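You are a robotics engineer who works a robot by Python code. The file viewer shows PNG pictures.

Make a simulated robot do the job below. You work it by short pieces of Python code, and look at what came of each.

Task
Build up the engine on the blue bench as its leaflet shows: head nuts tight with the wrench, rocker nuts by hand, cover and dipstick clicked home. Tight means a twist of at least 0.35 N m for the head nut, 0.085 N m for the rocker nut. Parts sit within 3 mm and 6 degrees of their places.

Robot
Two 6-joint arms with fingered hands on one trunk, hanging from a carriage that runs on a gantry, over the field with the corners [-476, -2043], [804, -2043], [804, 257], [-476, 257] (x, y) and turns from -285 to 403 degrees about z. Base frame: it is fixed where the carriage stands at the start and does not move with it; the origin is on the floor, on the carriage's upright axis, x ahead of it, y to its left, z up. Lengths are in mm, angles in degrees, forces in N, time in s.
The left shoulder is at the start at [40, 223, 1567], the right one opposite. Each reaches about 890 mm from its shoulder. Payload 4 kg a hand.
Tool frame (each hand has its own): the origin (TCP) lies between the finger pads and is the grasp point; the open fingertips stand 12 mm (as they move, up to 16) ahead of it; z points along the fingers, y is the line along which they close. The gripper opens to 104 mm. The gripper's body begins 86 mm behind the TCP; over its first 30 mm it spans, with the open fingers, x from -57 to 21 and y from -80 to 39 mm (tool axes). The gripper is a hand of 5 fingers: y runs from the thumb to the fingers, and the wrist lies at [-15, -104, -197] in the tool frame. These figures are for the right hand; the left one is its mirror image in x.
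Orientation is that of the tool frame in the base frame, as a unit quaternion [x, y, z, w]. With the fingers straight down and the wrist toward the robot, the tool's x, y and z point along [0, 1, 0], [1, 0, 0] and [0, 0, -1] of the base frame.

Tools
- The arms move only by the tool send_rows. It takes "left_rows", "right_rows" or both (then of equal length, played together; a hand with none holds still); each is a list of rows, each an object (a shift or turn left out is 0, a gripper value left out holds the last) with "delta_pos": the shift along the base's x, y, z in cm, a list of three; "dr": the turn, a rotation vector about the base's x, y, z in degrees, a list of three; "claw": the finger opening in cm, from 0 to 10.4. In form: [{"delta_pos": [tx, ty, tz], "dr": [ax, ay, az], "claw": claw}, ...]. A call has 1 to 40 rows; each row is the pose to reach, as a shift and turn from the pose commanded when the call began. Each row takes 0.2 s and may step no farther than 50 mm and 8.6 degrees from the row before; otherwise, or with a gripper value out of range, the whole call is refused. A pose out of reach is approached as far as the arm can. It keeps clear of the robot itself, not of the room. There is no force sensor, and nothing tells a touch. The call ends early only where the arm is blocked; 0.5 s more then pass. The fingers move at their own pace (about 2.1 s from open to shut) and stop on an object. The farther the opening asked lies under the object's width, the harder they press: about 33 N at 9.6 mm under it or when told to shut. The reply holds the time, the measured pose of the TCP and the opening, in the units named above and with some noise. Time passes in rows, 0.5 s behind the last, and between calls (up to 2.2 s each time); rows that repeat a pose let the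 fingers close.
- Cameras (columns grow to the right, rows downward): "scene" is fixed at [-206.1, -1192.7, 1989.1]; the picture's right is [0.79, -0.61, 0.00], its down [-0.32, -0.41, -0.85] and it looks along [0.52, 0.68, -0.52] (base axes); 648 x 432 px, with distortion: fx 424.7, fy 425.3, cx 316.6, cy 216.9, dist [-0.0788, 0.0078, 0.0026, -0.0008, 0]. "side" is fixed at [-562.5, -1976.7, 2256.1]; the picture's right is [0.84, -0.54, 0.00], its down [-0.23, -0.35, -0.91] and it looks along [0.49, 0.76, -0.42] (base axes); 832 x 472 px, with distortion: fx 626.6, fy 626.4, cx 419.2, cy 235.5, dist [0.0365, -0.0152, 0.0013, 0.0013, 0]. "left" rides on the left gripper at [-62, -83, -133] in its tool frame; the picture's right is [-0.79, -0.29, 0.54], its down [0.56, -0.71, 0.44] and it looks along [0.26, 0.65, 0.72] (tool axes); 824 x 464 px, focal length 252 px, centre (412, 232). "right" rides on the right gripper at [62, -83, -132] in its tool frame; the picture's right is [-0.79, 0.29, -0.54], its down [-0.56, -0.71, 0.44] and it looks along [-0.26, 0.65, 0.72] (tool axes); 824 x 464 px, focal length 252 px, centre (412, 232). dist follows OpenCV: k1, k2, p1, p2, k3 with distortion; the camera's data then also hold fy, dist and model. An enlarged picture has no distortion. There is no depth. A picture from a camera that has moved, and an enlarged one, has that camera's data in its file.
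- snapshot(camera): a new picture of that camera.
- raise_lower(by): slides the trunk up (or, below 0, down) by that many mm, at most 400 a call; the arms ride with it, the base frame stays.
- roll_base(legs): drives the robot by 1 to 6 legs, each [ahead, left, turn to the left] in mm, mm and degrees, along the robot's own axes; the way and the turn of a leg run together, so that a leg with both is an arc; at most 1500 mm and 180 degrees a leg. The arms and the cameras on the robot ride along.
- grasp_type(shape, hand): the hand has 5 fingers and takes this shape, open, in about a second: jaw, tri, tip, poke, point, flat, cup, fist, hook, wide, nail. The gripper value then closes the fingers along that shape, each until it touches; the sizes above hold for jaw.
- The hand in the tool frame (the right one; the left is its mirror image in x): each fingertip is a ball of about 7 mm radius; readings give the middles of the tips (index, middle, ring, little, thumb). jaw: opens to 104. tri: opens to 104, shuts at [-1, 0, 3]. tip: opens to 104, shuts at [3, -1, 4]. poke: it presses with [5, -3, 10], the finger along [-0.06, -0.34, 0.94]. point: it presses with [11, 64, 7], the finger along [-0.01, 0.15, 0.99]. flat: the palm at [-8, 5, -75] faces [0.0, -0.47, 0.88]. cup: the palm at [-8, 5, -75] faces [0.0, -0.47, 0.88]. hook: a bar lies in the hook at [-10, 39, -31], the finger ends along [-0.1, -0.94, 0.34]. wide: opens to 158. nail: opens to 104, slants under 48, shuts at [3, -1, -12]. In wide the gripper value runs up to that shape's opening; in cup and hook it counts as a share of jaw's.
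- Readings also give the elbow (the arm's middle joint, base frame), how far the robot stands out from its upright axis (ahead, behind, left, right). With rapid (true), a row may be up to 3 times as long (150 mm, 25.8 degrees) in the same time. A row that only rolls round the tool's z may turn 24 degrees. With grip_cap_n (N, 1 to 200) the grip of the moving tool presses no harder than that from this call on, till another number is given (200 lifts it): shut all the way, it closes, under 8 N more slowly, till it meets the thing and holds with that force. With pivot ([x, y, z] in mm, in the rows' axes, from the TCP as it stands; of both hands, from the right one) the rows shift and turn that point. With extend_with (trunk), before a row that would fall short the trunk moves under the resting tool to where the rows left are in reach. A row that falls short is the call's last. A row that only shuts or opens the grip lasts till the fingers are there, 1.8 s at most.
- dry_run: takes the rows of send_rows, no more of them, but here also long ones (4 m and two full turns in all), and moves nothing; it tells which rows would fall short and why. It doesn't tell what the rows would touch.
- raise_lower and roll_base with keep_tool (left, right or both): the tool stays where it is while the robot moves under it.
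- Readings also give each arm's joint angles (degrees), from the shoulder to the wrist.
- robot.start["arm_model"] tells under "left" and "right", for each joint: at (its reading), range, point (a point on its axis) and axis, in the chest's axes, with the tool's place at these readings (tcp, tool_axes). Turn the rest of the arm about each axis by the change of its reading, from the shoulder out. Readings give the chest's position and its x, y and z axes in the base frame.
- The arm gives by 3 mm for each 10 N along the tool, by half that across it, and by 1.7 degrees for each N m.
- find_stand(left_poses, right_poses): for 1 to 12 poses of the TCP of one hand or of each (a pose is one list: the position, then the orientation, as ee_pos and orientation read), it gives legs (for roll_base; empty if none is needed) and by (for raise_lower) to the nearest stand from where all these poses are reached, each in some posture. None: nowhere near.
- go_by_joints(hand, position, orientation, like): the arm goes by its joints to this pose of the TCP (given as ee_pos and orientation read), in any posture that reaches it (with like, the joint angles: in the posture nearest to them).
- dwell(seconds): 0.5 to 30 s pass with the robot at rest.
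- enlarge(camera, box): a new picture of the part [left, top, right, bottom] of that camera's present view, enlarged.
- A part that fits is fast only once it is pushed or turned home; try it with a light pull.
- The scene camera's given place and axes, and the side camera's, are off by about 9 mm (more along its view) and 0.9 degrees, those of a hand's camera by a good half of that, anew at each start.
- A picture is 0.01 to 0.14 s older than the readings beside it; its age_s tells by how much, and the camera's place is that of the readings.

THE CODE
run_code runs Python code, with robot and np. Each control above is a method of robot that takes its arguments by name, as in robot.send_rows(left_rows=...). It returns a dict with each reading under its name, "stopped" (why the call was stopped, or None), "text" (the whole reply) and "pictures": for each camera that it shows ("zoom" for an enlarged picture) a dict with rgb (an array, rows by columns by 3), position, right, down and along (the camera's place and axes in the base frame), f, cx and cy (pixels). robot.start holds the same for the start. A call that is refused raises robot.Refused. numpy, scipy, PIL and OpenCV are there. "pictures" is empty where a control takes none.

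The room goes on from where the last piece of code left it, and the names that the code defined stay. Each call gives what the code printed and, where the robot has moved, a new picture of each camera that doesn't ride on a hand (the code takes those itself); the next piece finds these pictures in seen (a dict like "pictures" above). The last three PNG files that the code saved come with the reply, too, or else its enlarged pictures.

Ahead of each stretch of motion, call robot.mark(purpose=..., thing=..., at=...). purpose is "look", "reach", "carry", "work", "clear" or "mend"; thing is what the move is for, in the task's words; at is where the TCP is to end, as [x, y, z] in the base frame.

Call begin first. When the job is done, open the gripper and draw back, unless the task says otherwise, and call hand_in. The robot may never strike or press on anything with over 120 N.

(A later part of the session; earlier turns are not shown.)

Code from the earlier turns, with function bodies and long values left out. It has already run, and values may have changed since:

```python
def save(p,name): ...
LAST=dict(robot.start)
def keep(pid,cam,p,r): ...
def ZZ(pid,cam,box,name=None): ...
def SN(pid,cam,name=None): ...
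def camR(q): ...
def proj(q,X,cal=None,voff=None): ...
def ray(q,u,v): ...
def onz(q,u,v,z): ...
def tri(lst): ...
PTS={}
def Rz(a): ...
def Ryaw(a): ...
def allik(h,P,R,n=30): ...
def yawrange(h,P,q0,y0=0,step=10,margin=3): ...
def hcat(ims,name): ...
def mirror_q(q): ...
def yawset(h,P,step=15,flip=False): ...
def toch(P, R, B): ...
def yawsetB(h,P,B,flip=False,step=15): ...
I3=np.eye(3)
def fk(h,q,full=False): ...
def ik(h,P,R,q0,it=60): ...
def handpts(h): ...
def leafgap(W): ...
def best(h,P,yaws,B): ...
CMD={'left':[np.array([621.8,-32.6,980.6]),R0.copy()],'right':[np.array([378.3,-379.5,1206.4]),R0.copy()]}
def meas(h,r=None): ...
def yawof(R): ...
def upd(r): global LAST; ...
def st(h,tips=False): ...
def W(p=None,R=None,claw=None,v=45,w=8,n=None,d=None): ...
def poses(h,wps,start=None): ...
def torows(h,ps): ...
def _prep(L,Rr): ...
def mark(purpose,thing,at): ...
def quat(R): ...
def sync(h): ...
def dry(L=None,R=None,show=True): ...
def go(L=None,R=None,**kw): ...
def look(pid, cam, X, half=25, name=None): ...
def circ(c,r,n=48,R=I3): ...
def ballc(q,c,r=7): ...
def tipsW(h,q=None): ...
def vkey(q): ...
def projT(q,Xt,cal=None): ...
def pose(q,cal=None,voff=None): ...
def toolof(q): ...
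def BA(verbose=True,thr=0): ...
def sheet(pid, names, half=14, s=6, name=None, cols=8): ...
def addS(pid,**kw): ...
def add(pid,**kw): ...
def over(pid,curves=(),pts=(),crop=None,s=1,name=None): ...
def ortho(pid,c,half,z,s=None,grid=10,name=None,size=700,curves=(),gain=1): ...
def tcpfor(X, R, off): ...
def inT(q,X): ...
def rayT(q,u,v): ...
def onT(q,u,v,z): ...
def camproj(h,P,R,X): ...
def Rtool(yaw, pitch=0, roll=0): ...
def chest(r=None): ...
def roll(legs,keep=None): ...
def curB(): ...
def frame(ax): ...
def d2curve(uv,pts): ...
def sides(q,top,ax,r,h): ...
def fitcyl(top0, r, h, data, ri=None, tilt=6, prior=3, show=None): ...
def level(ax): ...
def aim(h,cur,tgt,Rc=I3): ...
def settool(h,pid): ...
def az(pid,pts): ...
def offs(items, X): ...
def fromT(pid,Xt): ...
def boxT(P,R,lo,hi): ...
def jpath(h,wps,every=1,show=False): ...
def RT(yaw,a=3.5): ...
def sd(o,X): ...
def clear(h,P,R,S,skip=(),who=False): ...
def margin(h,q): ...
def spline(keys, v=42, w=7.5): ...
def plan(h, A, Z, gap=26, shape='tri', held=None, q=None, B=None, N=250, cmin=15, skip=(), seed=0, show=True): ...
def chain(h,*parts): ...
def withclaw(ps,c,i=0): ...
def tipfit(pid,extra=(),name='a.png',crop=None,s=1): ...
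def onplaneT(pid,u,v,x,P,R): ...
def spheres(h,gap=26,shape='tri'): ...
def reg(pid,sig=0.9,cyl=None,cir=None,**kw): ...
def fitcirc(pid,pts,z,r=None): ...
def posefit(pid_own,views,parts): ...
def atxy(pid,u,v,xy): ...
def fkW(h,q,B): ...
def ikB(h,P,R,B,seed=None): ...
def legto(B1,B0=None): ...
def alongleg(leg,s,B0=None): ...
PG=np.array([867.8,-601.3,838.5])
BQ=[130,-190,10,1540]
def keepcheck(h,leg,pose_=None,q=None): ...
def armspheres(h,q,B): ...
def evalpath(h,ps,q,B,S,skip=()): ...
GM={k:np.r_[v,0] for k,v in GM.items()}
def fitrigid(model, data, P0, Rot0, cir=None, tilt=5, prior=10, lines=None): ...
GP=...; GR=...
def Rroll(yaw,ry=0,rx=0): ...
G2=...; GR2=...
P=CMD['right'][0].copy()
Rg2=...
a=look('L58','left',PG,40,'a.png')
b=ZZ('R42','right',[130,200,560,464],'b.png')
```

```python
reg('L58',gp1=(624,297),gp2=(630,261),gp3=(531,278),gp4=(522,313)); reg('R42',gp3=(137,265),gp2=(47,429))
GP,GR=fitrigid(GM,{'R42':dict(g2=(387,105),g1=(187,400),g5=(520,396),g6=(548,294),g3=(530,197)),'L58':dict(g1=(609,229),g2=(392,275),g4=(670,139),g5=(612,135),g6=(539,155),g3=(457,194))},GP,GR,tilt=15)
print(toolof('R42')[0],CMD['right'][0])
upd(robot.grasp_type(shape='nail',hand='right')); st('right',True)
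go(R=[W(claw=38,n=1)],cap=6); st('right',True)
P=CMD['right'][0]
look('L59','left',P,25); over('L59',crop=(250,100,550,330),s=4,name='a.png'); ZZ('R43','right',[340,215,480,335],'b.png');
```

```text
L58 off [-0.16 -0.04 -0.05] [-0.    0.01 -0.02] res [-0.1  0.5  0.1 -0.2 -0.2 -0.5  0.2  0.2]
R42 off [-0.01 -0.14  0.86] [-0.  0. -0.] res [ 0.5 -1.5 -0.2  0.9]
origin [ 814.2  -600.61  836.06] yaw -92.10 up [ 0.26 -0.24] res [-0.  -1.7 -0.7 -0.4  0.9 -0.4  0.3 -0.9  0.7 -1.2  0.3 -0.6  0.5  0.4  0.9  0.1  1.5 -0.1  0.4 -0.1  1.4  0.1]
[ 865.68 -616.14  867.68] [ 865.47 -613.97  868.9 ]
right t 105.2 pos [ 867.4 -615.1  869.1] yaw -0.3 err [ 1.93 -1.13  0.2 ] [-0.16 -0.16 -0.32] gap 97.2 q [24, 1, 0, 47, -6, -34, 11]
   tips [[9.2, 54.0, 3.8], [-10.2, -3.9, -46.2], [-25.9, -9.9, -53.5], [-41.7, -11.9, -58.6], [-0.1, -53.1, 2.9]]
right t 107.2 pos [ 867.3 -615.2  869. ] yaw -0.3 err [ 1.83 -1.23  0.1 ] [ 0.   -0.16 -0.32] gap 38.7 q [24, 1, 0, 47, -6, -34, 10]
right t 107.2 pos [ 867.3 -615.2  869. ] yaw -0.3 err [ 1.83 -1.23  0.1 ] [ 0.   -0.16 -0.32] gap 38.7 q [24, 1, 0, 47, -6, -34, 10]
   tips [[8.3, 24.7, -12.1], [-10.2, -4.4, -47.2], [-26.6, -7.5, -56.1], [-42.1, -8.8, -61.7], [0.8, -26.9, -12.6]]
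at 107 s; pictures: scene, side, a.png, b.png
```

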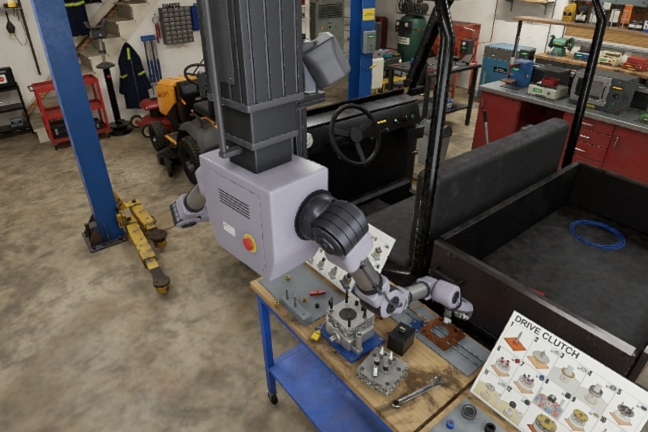

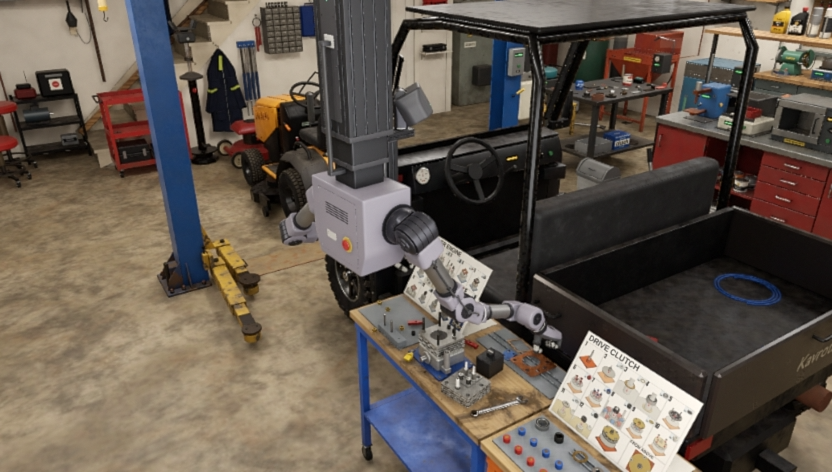

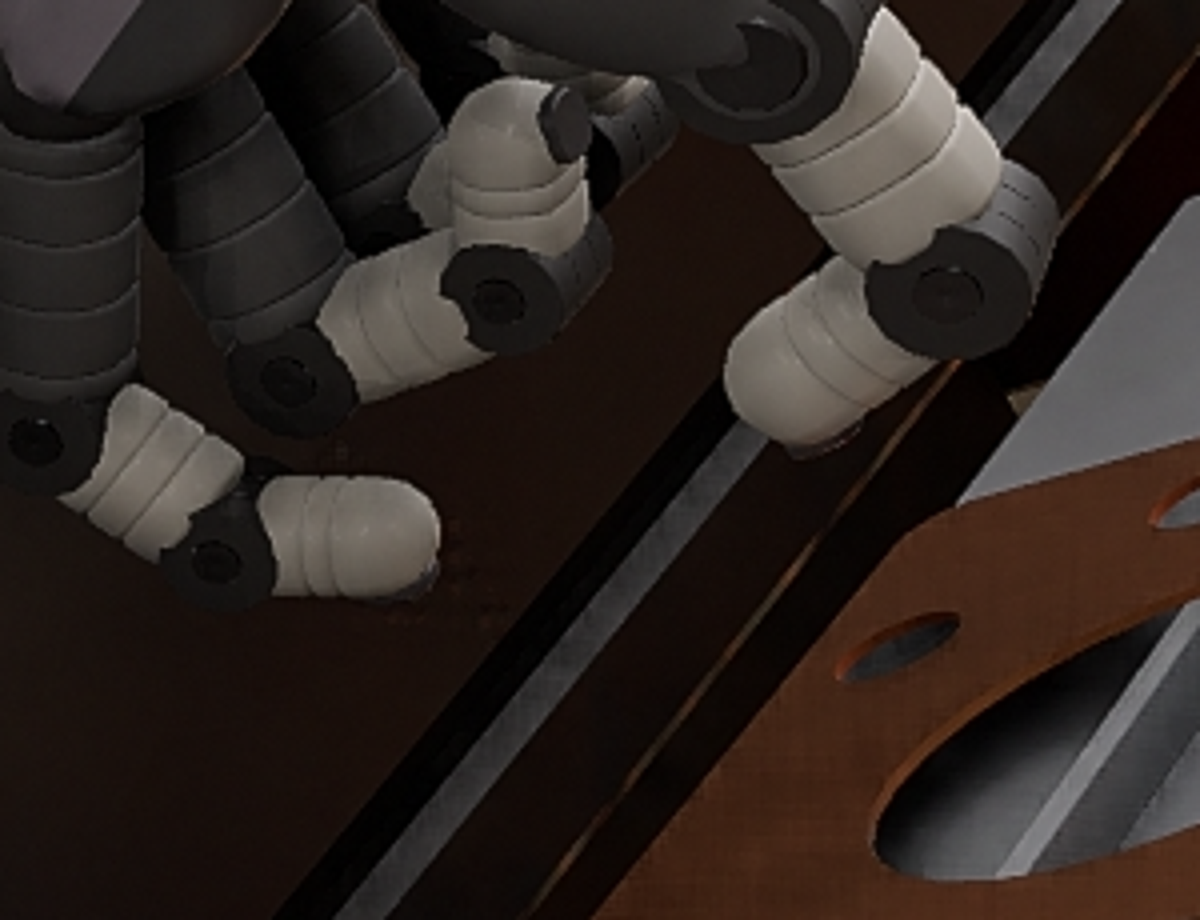

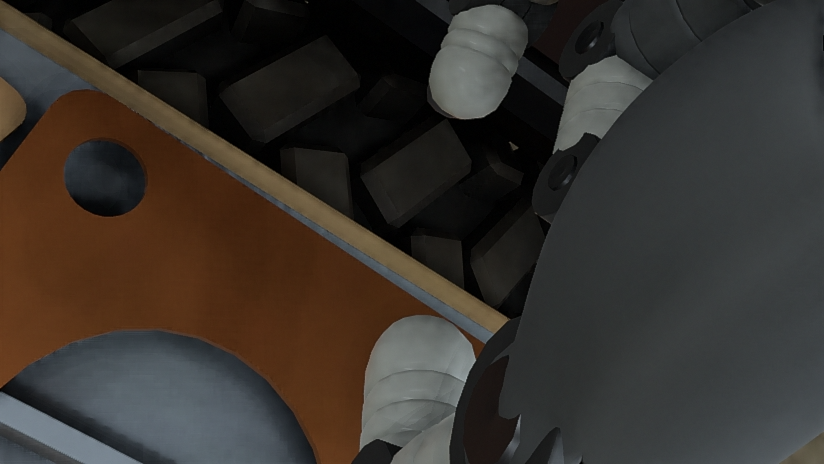

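```python
reg('R43',cir=[(GP+GR@GM['g2'],7.4,[(64,175),(103,138),(147,180),(108,216)]),(GP,32.6,[(150,329),(30,365),(260,365),(305,430)])])
P,R=toolof('R43'); print(P,CMD['right'][0],yawof(R))
for n,(u,v,x) in dict(ixBall=(385,535,8.3),ixNail=(432,580,8.3),ixNailBack=(375,600,8.3),ixDIP=(213,560,10),thBall=(783,378,.8),thNail=(792,452,.8),thNailBack=(858,428,.8),thIP=(945,293,.8),midPIP=(290,378,-10),midPIPlow=(305,437,-10),midDIP=(495,298,-10),midDIPlow=(515,352,-10)).items():
    print(n,onplaneT('L59',250+u/4,100+v/4,x,P,R))
```

```text
R43 off [-0.39  0.84  0.08] [ 0.02  0.01 -0.  ] res [-0.2 -0.5 -0.3 -0.1 -0.1 -0.1  3.3 -0.6]
[ 866.11 -615.35  869.02] [ 865.47 -613.97  868.9 ] -0.2745402542122701
ixBall [  8.3   26.11 -11.24]
ixNail [ 8.3  23.73 -4.05]
ixNailBack [ 8.3  31.79 -3.67]
ixDIP [ 10.    47.16 -15.29]
thBall [  0.8  -22.8  -12.53]
thNail [  0.8  -19.29  -3.69]
thNailBack [  0.8  -27.58  -4.17]
thIP [  0.8  -44.11 -16.39]
midPIP [-10.    39.2  -27.66]
midPIPlow [-10.    41.58 -19.82]
midDIP [-10.    10.07 -28.96]
midDIPlow [-10.    11.36 -21.78]
at 107 s; pictures: none, as the robot has not moved
```

```python
settool('right','R43'); CMD['right'][1]=Ryaw(-0.3)
Rg=Ryaw(-8); web=GP+GR@[2,47.2,0]; web[2]=833.6
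g=tcpfor(web,Rg,(3.8,-0.3,-5.3)); print(g)
mark('mend','head gasket',g)
go(R=[W(g+[0,0,16],Rg,n=2),W(g,n=3),W(n=1)])
a=look('L60','left',web,25); A=over('L60',crop=(280,130,540,330),s=3)
go(R=[W(claw=0,n=1)],cap=6); st('right',True)
a=look('L61','left',web,25); Bq=over('L61',crop=(280,130,540,330),s=3); hcat([A,Bq],'a.png'); ZZ('R44','right',[220,220,520,464],'b.png');
```

```text
[ 861.06 -608.15  828.3 ]
right t 108.6 pos [ 861.9 -608.4  826.3] yaw -7.9 err [ 0.84 -0.25 -2.  ] [-0.17 -0.15  0.13] gap 38.2 q [30, 0, 0, 25, -28, -20, 38]
right t 110.1 pos [ 861.5 -608.1  826.2] yaw -7.9 err [ 0.44  0.05 -2.1 ] [-0.01 -0.16  0.13] gap 21.8 q [30, 0, 0, 25, -28, -20, 38]
right t 110.1 pos [ 861.5 -608.1  826.2] yaw -7.9 err [ 0.44  0.05 -2.1 ] [-0.01 -0.16  0.13] gap 21.8 q [30, 0, 0, 25, -28, -20, 38]
   tips [[7.0, 16.0, -11.8], [-10.5, -3.9, -52.3], [-26.4, -7.3, -59.6], [-42.2, -8.8, -66.4], [0.8, -20.9, -12.8]]
at 110 s; pictures: scene, side, a.png, b.png
```

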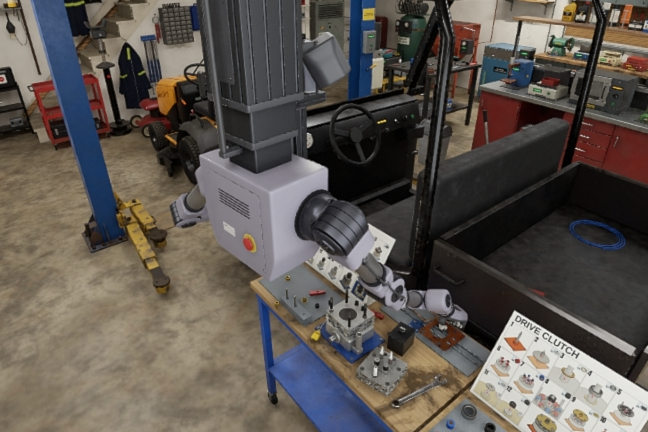

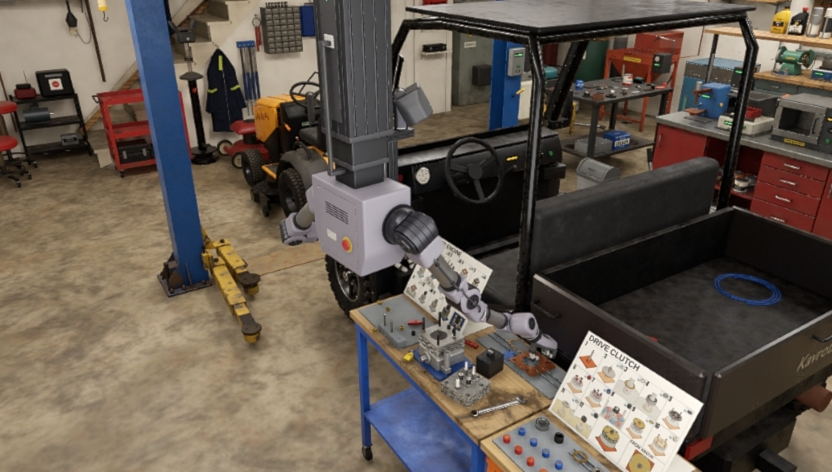

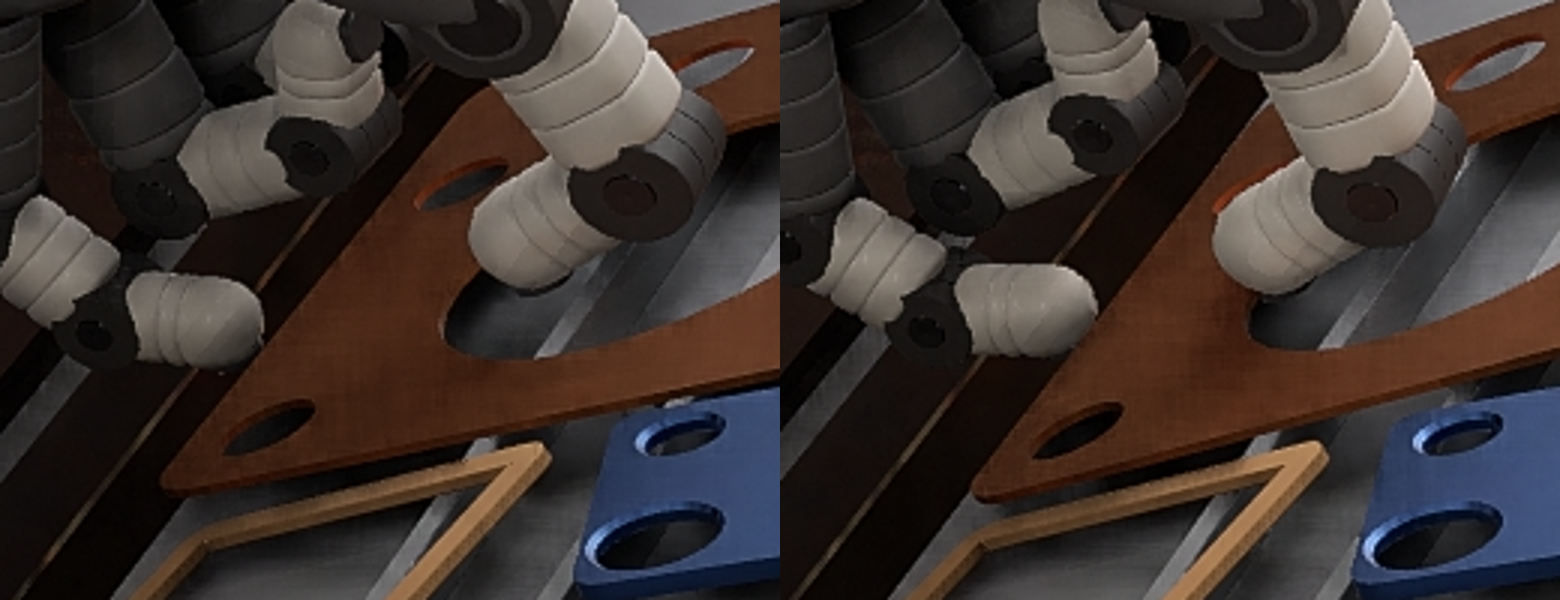

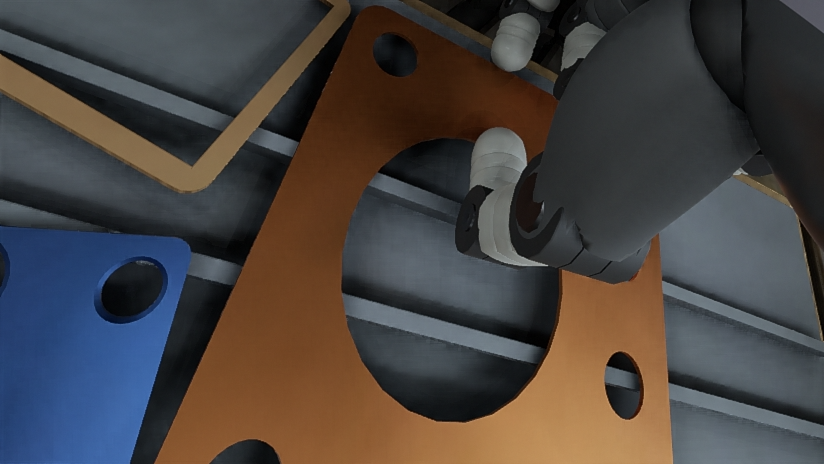

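```python
go(R=[W(d=(0,0,10),n=3)]); st('right',True)
a=look('L62','left',web,25); b=ZZ('R45','right',[220,220,560,464]); hcat([a['rgb'],b['rgb']],'a.png');
```

```text
right t 111.2 pos [ 858.7 -607.5  836.9] yaw -7.7 err [-2.36  0.65 -1.4 ] [ 0.08 -0.09  0.3 ] gap 20.5 q [26, -1, 0, 33, -23, -25, 32]
right t 111.2 pos [ 858.7 -607.5  836.9] yaw -7.7 err [-2.36  0.65 -1.4 ] [ 0.08 -0.09  0.3 ] gap 20.5 q [26, -1, 0, 33, -23, -25, 32]
   tips [[6.9, 15.4, -11.8], [-10.0, -2.7, -54.9], [-27.6, -4.1, -61.9], [-42.0, -8.3, -68.1], [-0.2, -22.0, -12.0]]
at 111 s; pictures: scene, side, a.png
```

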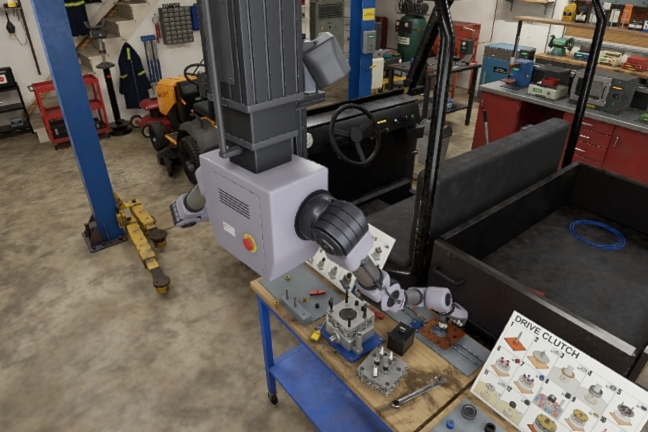

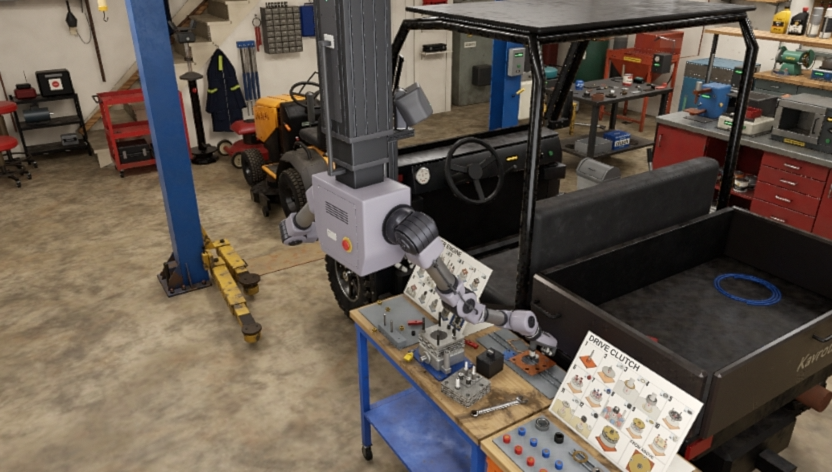

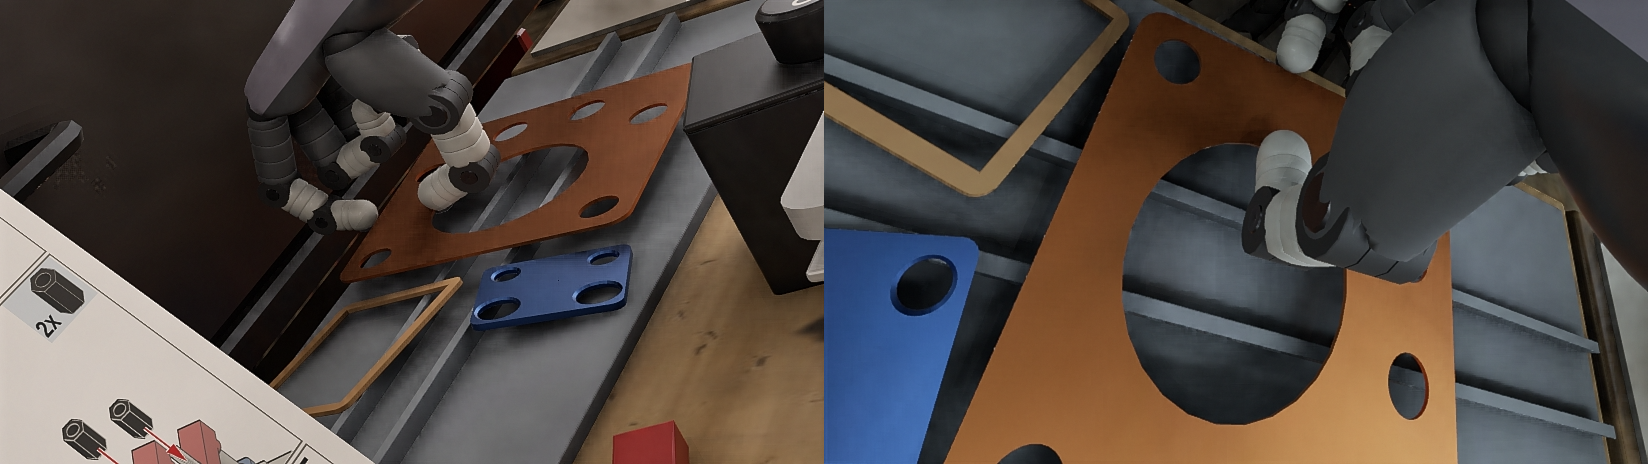

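```python
reg('L62',gp1=(598,294),gp2=(604,257),gp3=(505,274),gp4=(497,309)); reg('R45',gp3=(924-824,285))
G2,GR2=fitrigid(GM,{'R45':dict(g2=(1177-824,61),g5=(1408-824,386)),'L62':dict(g1=(599,207),g2=(376,258),g4=(649,113),g5=(589,110),g6=(511,131))},GP+[0,0,10],GR,tilt=15,
   cir={'R45':[((0,0,0),32.6,[(1122-824,285),(1225-824,424),(1220-824,143),(1155-824,185),(1155-824,385),(1300-824,385),(1343-824,310)])]})
P,R=toolof('R45'); print(P,CMD['right'][0],yawof(R))
GinT=(R.T@(G2-P),R.T@GR2); print(GinT)
```

```text
L62 off [-0.32 -0.15 -0.14] [ 0.01  0.02 -0.03] res [-0.3 -0.2 -0.   0.2  0.5 -0.2  0.1  0.2]
R45 off [-0.8   0.56 -0.02] [0.01 0.01 0.  ] res [-0.2  0.1]
origin [ 808.86 -601.89  842.84] yaw -89.85 up [-0.55  2.53] res [ 0.8 -0.3  0.4 -0.2 -0.6  0.5 -0.4  0.8 -0.8  1.5 -2.   0.8  0.1  1.2 -0.2 -0.8  1.   0.2 -0.6 -5.6 -0.5]
[ 859.48 -607.43  836.77] [ 861.06 -608.15  838.3 ] -7.783062568001495
(array([ -1.36, -50.89,  -6.15]), array([[-0.99,  0.14,  0.04],
       [ 0.14,  0.99, -0.01],
       [-0.04, -0.01, -1.  ]]))
at 111 s; pictures: none, as the robot has not moved
```

```python
settool('right','R45'); CMD['right'][1]=Ryaw(-7.8)
EC=np.mean([PTS[k] for k in('sA','sB','sC','sD')],0); print(EC)
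def toolfor(Pobj,Robj,inT_): R=Robj@inT_[1].T; return np.array(Pobj,float)-R@inT_[0],R
Hv=toolfor([EC[0],EC[1],1030],I3,GinT); print(Hv[0],yawof(Hv[1]),ikB('right',*Hv,BQ),ikB('right',Hv[0]-[0,0,55],Hv[1],BQ))
def carried(pose_,Bfrom,Bto):
    p,R=toch(*pose_,Bfrom); return Rz(Bto[2])@p+[Bto[0],Bto[1],Bto[3]],Rz(Bto[2])@R
M=carried(Hv,BQ,curB()); print(M[0],yawof(M[1]))
held=[list(GinT[0]+GinT[1]@[x,y,-1])+[10] for x in(-42,-5,32,68) for y in(-54,-18,18,54)]
A=(CMD['right'][0]+[0,0,50],CMD['right'][1])
ps=plan('right',A,M,gap=22,shape='tip',held=held,cmin=25)
ps=spline([A]+[p[:2] for p in ps],v=25,w=5.5)
Bz=curB(); Bz[3]=1540; leg=legto(BQ)
q=np.array(LAST['left_joint angles']); o=[]
for B in [curB(),Bz]+[alongleg(leg,s,Bz) for s in np.linspace(.1,1,10)]:
    q,e=ik('left',*toch(*CMD['left'],B),q); o.append(round(margin('left',q)) if e<.5 else 'X')
print(o,q.round(0))
mark('carry','head gasket',Hv[0]-[0,0,55])
go(R=chain('right',[W(A[0]-[0,0,34],v=8),W(A[0],v=17)],ps))
ZZ('R46','right',[220,220,560,464],'a.png');
```

```text
[ 537.36 -398.08  996.08]
[ 542.75 -347.54 1023.21] 82.0730081569509 (np.float64(19.3), array([ -3.,  12.,   0., 109.,  47., -92., -62.])) (np.float64(22.9), array([ -3.,  10.,   0.,  99.,  45., -85., -69.]))
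[ 644.07 -575.35  973.41] 78.57264266939958
plan rows 12 margin 16.5 clear 29.3 (want 25.0) step 13 q [ -3.  12.   0. 109.  47. -92. -62.] via [[21.0, -23.0, 17.0, 42.0], [35.0, 0.0, 5.0, -0.0]]
[17, 22, 25, 27, 30, 33, 30, 26, 22, 17, 14, 10] [  2.  -3.   0.  92.  69. -61. -74.]
right t 115.7 pos [ 645.3 -576.2  971.3] yaw 78.3 err [ 1.23 -0.85 -2.11] [ 0.18 -0.04 -0.27] gap 19.7 q [-3, 12, 0, 108, 47, -91, -62]
at 116 s; pictures: scene, side, a.png
```

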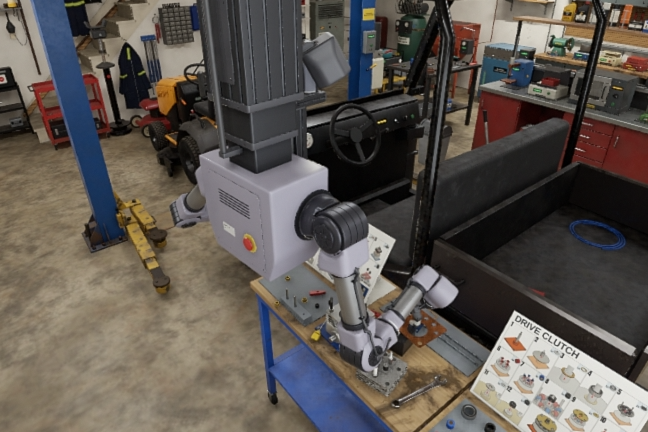

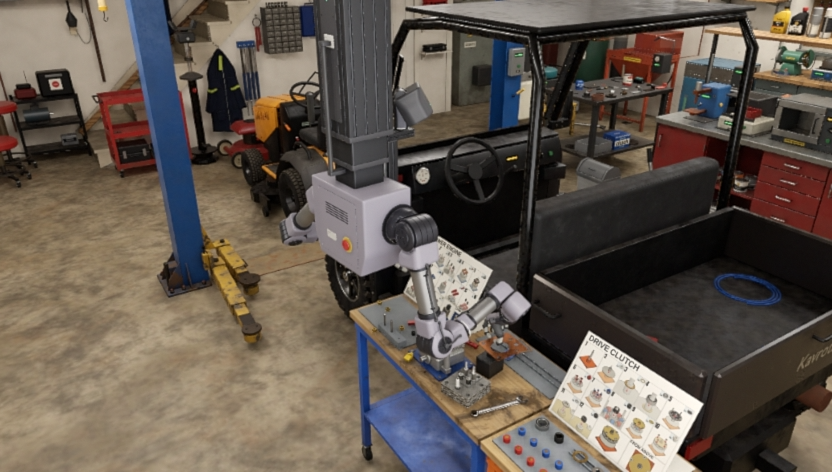

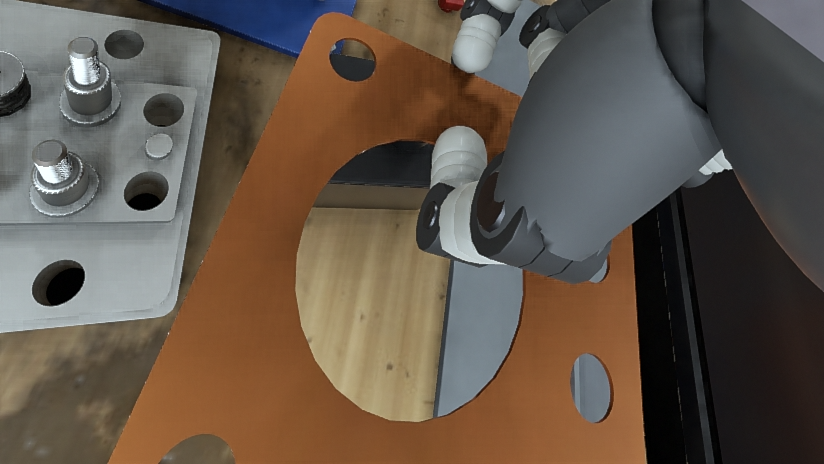

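```python
def lift(by,keep=None):
    c0,_=chest(); r=upd(robot.raise_lower(by=by,**({'keep_tool':keep} if keep else {}))); c1,_=chest()
    for h in('left','right'):
        if keep not in(h,'both'): CMD[h][0]=CMD[h][0]+[0,0,c1[2]-c0[2]]
        st(h)
    if 'short' in r['text']: print(r['text'])
lift(50,'left')
assert meas('right')[0][2]>1015
roll([legto(BQ)],keep='left'); print([l for l in LAST['text'].split('\n') if 'short' in l]); sync('left')
ZZ('R47','right',[220,220,560,464],'a.png'); look('L63','left',EC+[0,0,10],60,'b.png');
```

```text
left t 117.1 pos [ 608.9  -69.1 1049.8] yaw -44.8 err [-0.6  1.4  0.1] [0. 0. 0.] gap 21.6 q [-13, 40, 0, 94, 121, -52, -90]
right t 117.1 pos [ 645.3 -576.9 1022.2] yaw 78.8 err [ 1.23 -1.55  1.99] [ 0.42 -0.06  0.18] gap 21.0 q [-3, 13, 0, 109, 48, -92, -62]
left t 122.3 pos [ 608.8  -70.5 1048.6] yaw -44.5 err [-0.7  0.  -1.1] [-0.1   0.05  0.28] gap 21.6 q [2, -3, 0, 93, 69, -61, -73]
right t 122.3 pos [ 545.4 -350.5 1022.8] yaw 82.2 err [ 3.18 -0.53  3.49] [ 0.38 -0.14  0.07] gap 19.4 q [-3, 12, 0, 109, 47, -92, -62]
chest [ 128.9 -192.9 1536.1] 10.06
[]
at 122 s; pictures: scene, side, a.png, b.png
```

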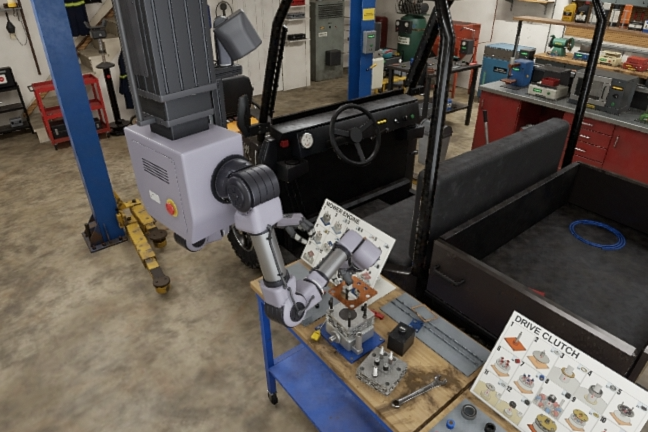

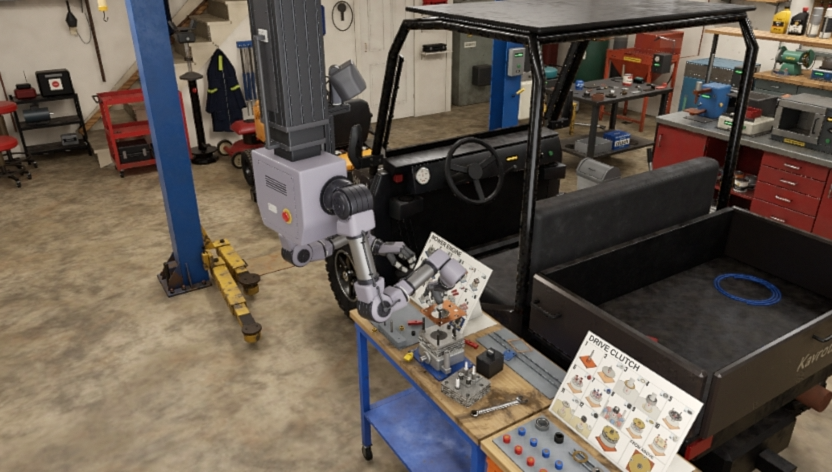

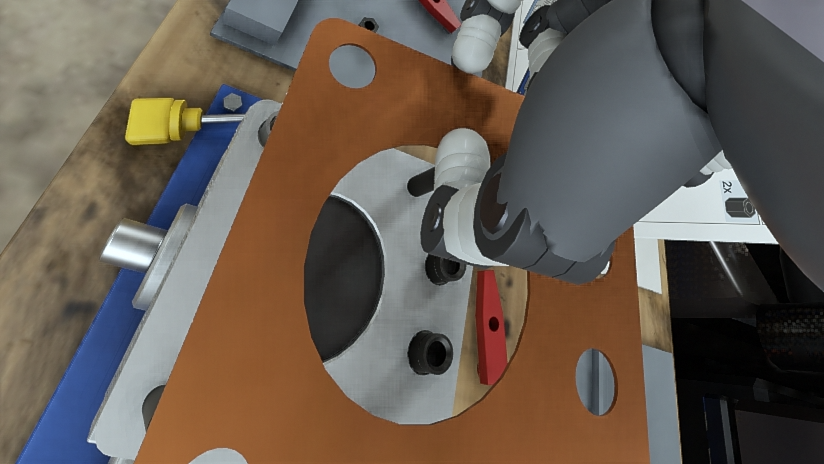

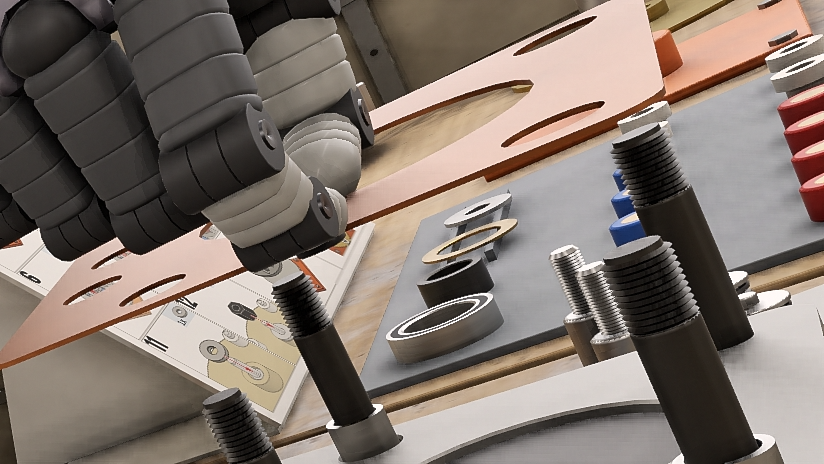

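```python
PTS['tp2']=np.array([594.1,-415.0,946.7]); PTS['tp1']=np.array([594.05,-381.2,946.7])
reg('L63',sA=(634,249),sD=(636,135),sC=(291,283),sB=(222,396))
reg('R47',bFL=(233,101),K2=(493,324),tp2=(435,353))
G2,GR2=fitrigid(GM,{'R47':dict(g2=(352,66),g5=(596,382)),'L63':dict(g2=(553,124),g1=(555,35),g3=(153,290),g6=(93,290))},np.array([540,-400,1028.]),I3,tilt=15,
   cir={'R47':[((0,0,0),32.6,[(304,280),(400,146),(410,424),(330,195),(330,375),(490,395),(528,300)])]})
P,R=toolof('R47'); print(P,CMD['right'][0],yawof(R))
GinT=(R.T@(G2-P),R.T@GR2); print(GinT)
cs=[circ(G2+GR2@GM[k],7.4,120,GR2) for k in GM]+[circ(G2,32.6,400,GR2)]
hcat([over('R47',cs),over('L63',cs)],'a.png');
```

```text
L63 off [ 0.31 -0.04  0.08] [-0.05 -0.01 -0.02] res [-1.4  0.8  1.1 -0.5 -1.5 -3.   2.5  0.6]
R47 off [ 1.79 -0.73  0.76] [-0.02 -0.04  0.01] res [-0.8  0.3  0.7 -0.2  0.7  0.2]
origin [ 542.18 -401.04 1028.99] yaw 1.44 up [-2.45  0.82] res [ 0.1 -0.4  0.3 -0.4 -2.1  0.4 -1.1  0.   0.6 -0.2  0.9 -0.4 -0.8 -0.  -0.7 -0.6 -0.4  1.8 -0.1]
[ 545.95 -350.78 1022.38] [ 542.22 -349.97 1019.31] 82.3650347863237
(array([ -2.66, -50.36,  -6.33]), array([[-0.98,  0.16,  0.09],
       [ 0.16,  0.99,  0.  ],
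       [-0.09,  0.01, -1.  ]]))
at 122 s; pictures: a.png
```

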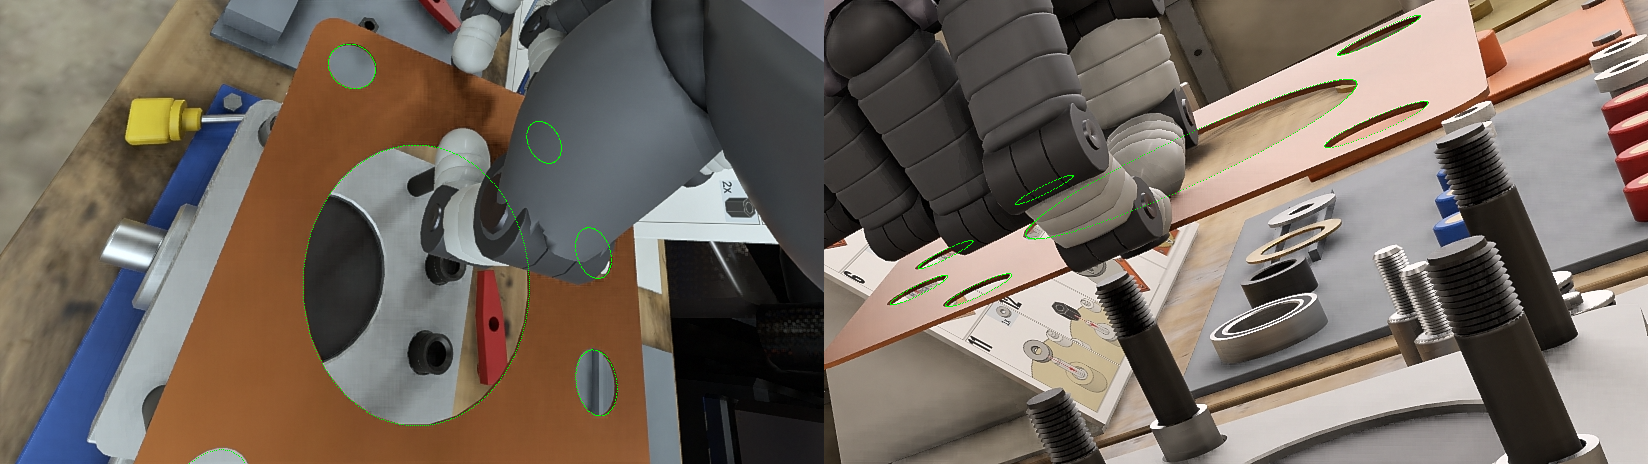

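```python
CMD['right']=[P.copy(),R.copy()]
YE=0.0
Hv=toolfor([EC[0],EC[1],1003],Rz(YE),GinT)
go(R=[W(Hv[0]+[0,0,10],Hv[1],n=2),W(Hv[0],n=2)])
ZZ('R48','right',[220,220,560,464],'a.png'); look('L64','left',EC+[0,0,0],60,'b.png'); ZZ('R49','right',[270,400,420,464],'c.png');
```

```text
right t 123.5 pos [ 541.1 -347.1  996.1] yaw 80.7 err [-1.01  0.74 -0.86] [ 0.   -0.14 -0.26] gap 19.2 q [-3, 12, 0, 104, 48, -89, -63]
at 124 s; pictures: scene, side, a.png, b.png, c.png
```

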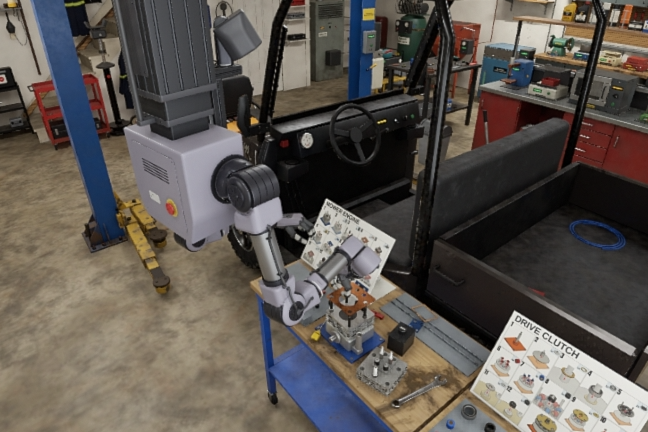

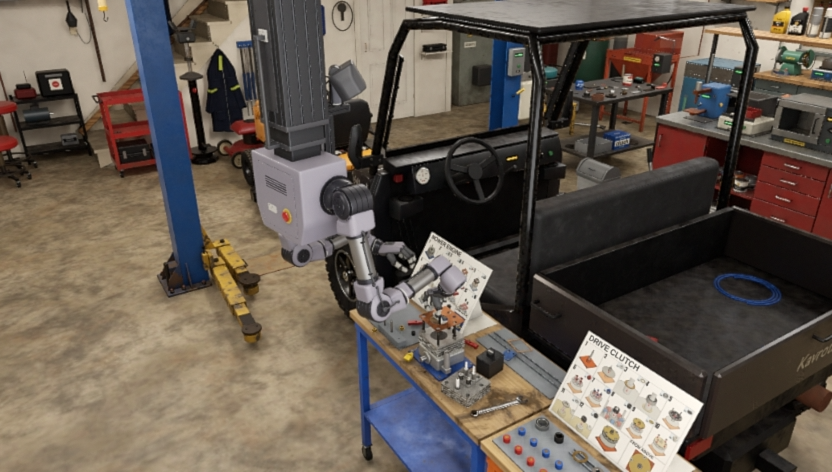

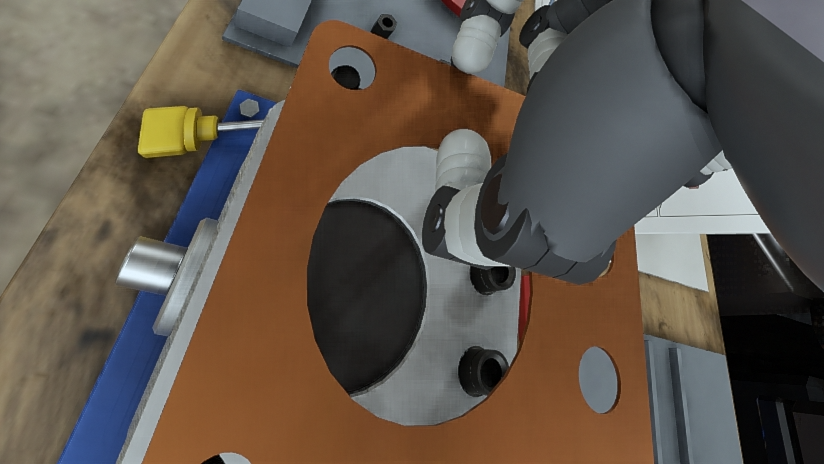

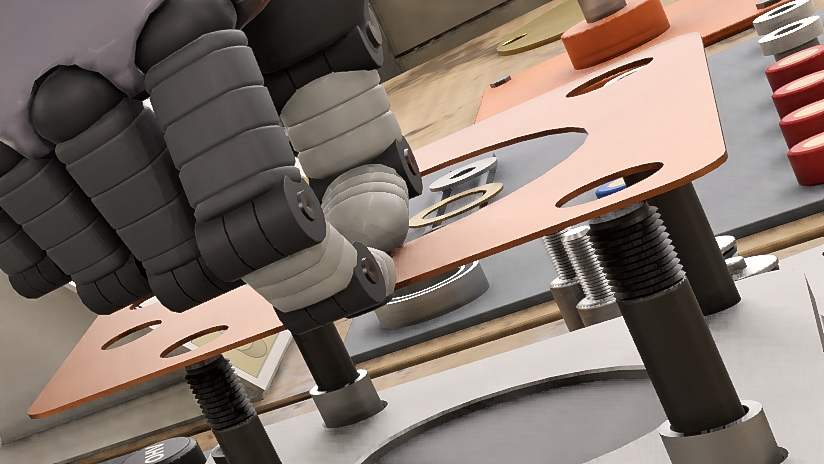

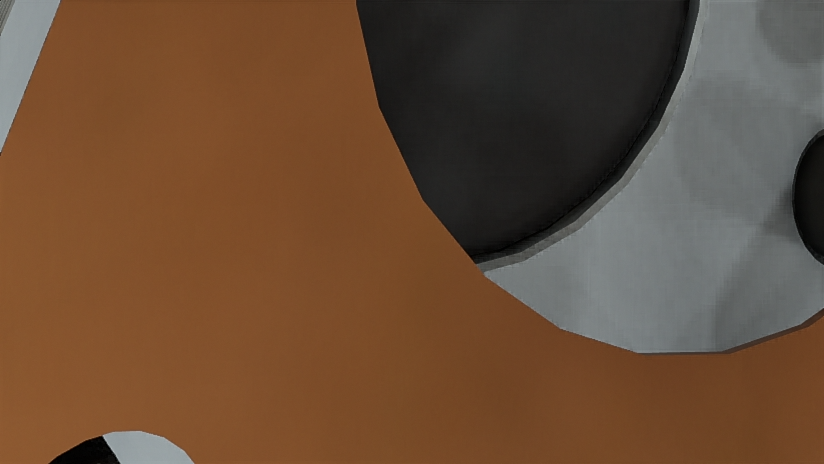

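```python
reg('L64',cyl=[(PTS['sA'],4.55,[(620,305),(690,285),(666,420),(741,402)]),(PTS['sB'],4.55,[(214,432),(260,420)]),(PTS['sC'],4.55,[(298,340),(340,335),(318,385),(356,368)])])
reg('R48',bFL=(249,107),tp2=(490,374),B1=(387,21))
G2,GR2=fitrigid(GM,{'R48':dict(g2=(352,68),g5=(599,379)),'L64':dict(g2=(609,185),g1=(609,77),g3=(194,341),g6=(131,334))},np.array([537.5,-398,1003.]),I3,tilt=15,
   cir={'R48':[((0,0,0),32.6,[(307,280),(403,147),(413,425),(332,196),(334,378),(490,395),(532,295)])]})
P,R=toolof('R48'); print(P,CMD['right'][0],yawof(R))
GinT=(R.T@(G2-P),R.T@GR2); CMD['right']=[P.copy(),R.copy()]
Hv=toolfor([EC[0],EC[1],1001],Rz(YE),GinT); print(Hv[0]-P)
assert np.linalg.norm((G2-EC)[:2])<2.5
go(R=[W(Hv[0],Hv[1],n=1),W(d=(0,0,-18),n=4)])
ZZ('R50','right',[220,220,560,464],'a.png'); look('L65','left',EC+[0,0,-10],60,'b.png');
```

```text
L64 off [ 0.13 -1.46  0.  ] [-0.01 -0.    0.01] res [ 0.2 -1.4  3.3 -1.6  1.7  0.8 -0.5 -0.5  0.8 -0.4]
R48 off [ 0.27 -0.92 -0.15] [-0.06 -0.    0.01] res [-0.7  0.5  0.5 -0.2 -0.1  0.7]
origin [ 537.55 -396.95 1002.95] yaw 0.62 up [-0.31 -0.12] res [ 0.2 -0.7  0.4  0.  -0.2  0.2 -0.3  0.1  0.2 -0.1  0.3  0.  -0.6 -0.1 -0.5 -0.1  0.1  0.1  0.6]
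[ 541.6  -346.68  996.95] [ 542.11 -347.84  996.96] 80.8266265685585
[ 0.33 -1.19 -2.07]
right t 124.8 pos [ 541.  -349.   977.5] yaw 80.4 err [-0.93 -1.13  0.63] [-0.25  0.08  0.16] gap 19.3 q [-2, 11, 0, 100, 47, -87, -65]
at 125 s; pictures: scene, side, a.png, b.png
```

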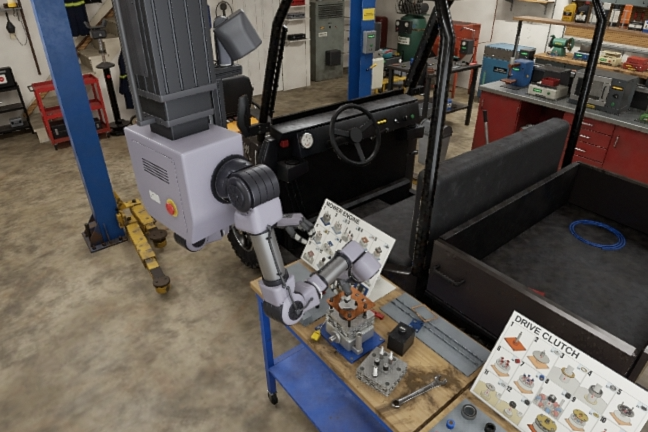

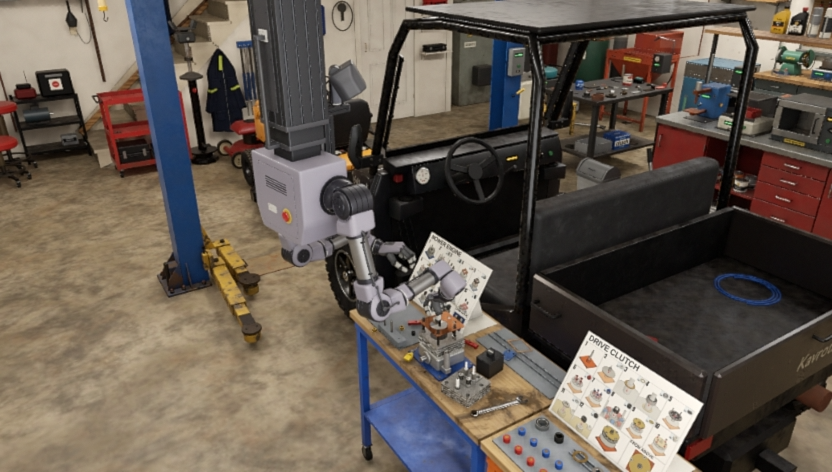

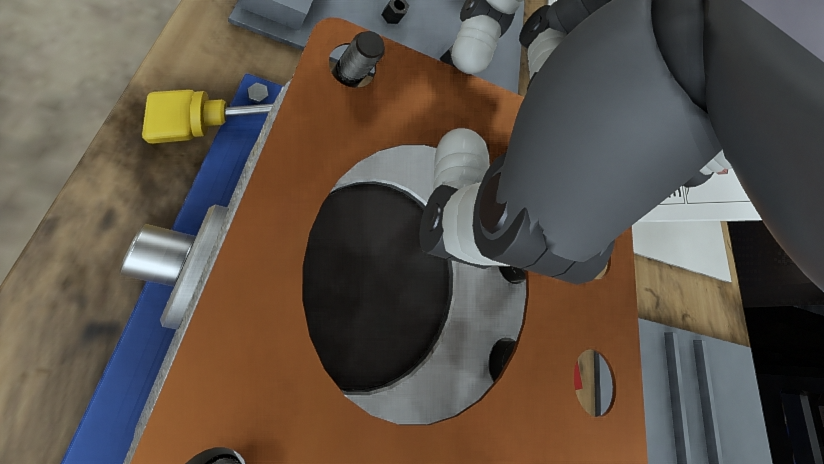

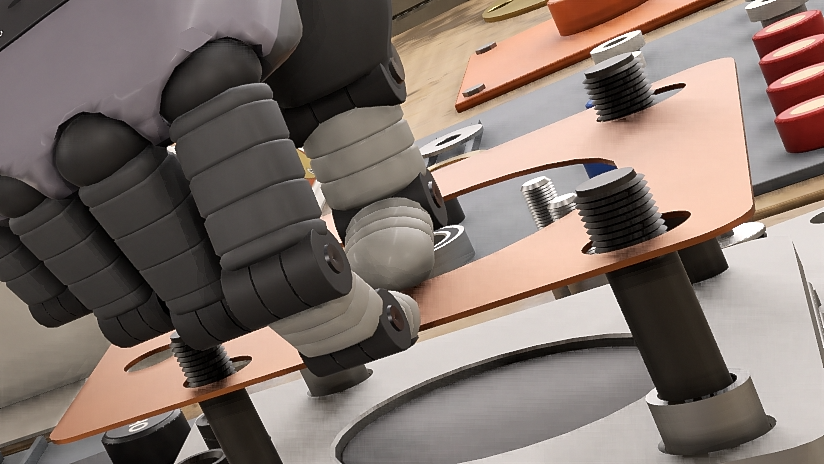

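```python
reg('L65',sA=(605,179),sD=(610,65))
reg('R50',bFL=(258,92),sA=(371,45),B1=(398,4))
G2,GR2=fitrigid(GM,{'R50':dict(g5=(594,382)),'L65':dict(g2=(636,233),g3=(217,374))},np.array([537.5,-398,983.]),I3,tilt=15,
   cir={'R50':[((0,0,0),32.6,[(303,280),(400,145),(410,424),(328,195),(330,378),(487,395),(527,295)]),(GM['g2'],7.4,[(329,63),(352,87),(337,47),(376,70)])],
        'L65':[(GM['g1'],7.4,[(686,87),(668,85),(660,102)]),(GM['g6'],7.4,[(124,371),(150,352)])]})
P,R=toolof('R50'); print(P,CMD['right'][0],yawof(R))
GinT=(R.T@(G2-P),R.T@GR2); CMD['right']=[P.copy(),R.copy()]
Hv=toolfor([EC[0],EC[1],G2[2]],Rz(YE),GinT); print(Hv[0]-P,yawof(Hv[1]))
```

```text
L65 off [0.3  0.16 0.08] [-0.03 -0.   -0.01] res [-0.1  1.   0.1 -1.5]
R50 off [ 0.59 -0.01  0.2 ] [ 0.01 -0.02 -0.02] res [-0.3 -0.2  0.1  0.1  1.2  0.2]
origin [ 535.91 -399.19  982.54] yaw -0.91 up [0.77 0.37] res [ 0.5  0.1 -0.4  0.3  2.5 -1.4  0.   0.3 -0.2  0.3  1.1  1.  -0.4  0.1 -0.1 -0.1 -0.2  0.3  0.1 -0.3  2.7  0.5]
[ 541.17 -349.15  976.3 ] [ 541.93 -347.87  976.87] 80.38464992897678
[0.74 1.23 0.39] 81.29105965061277
at 125 s; pictures: none, as the robot has not moved
```

```python
go(R=[W(Hv[0],Hv[1],n=1),W(n=1)])
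mark('clear','head gasket',CMD['right'][0]+[0,0,40])
go(R=[W(claw=36,n=1),W(n=1)])
ZZ('R51','right',[220,220,560,464],'a.png'); look('L66','left',EC+[0,0,-40],60,'b.png');
```

```text
right t 125.6 pos [ 539.6 -346.8  978.7] yaw 81.1 err [-2.31  1.12  2.  ] [ 0.25 -0.01 -0.15] gap 19.1 q [-2, 11, 0, 100, 48, -87, -66]
right t 127.0 pos [ 539.6 -346.9  978.6] yaw 81.3 err [-2.31  1.02  1.9 ] [ 0.02 -0.1  -0.03] gap 36.5 q [-2, 11, 0, 100, 47, -87, -66]
at 127 s; pictures: scene, side, a.png, b.png
```

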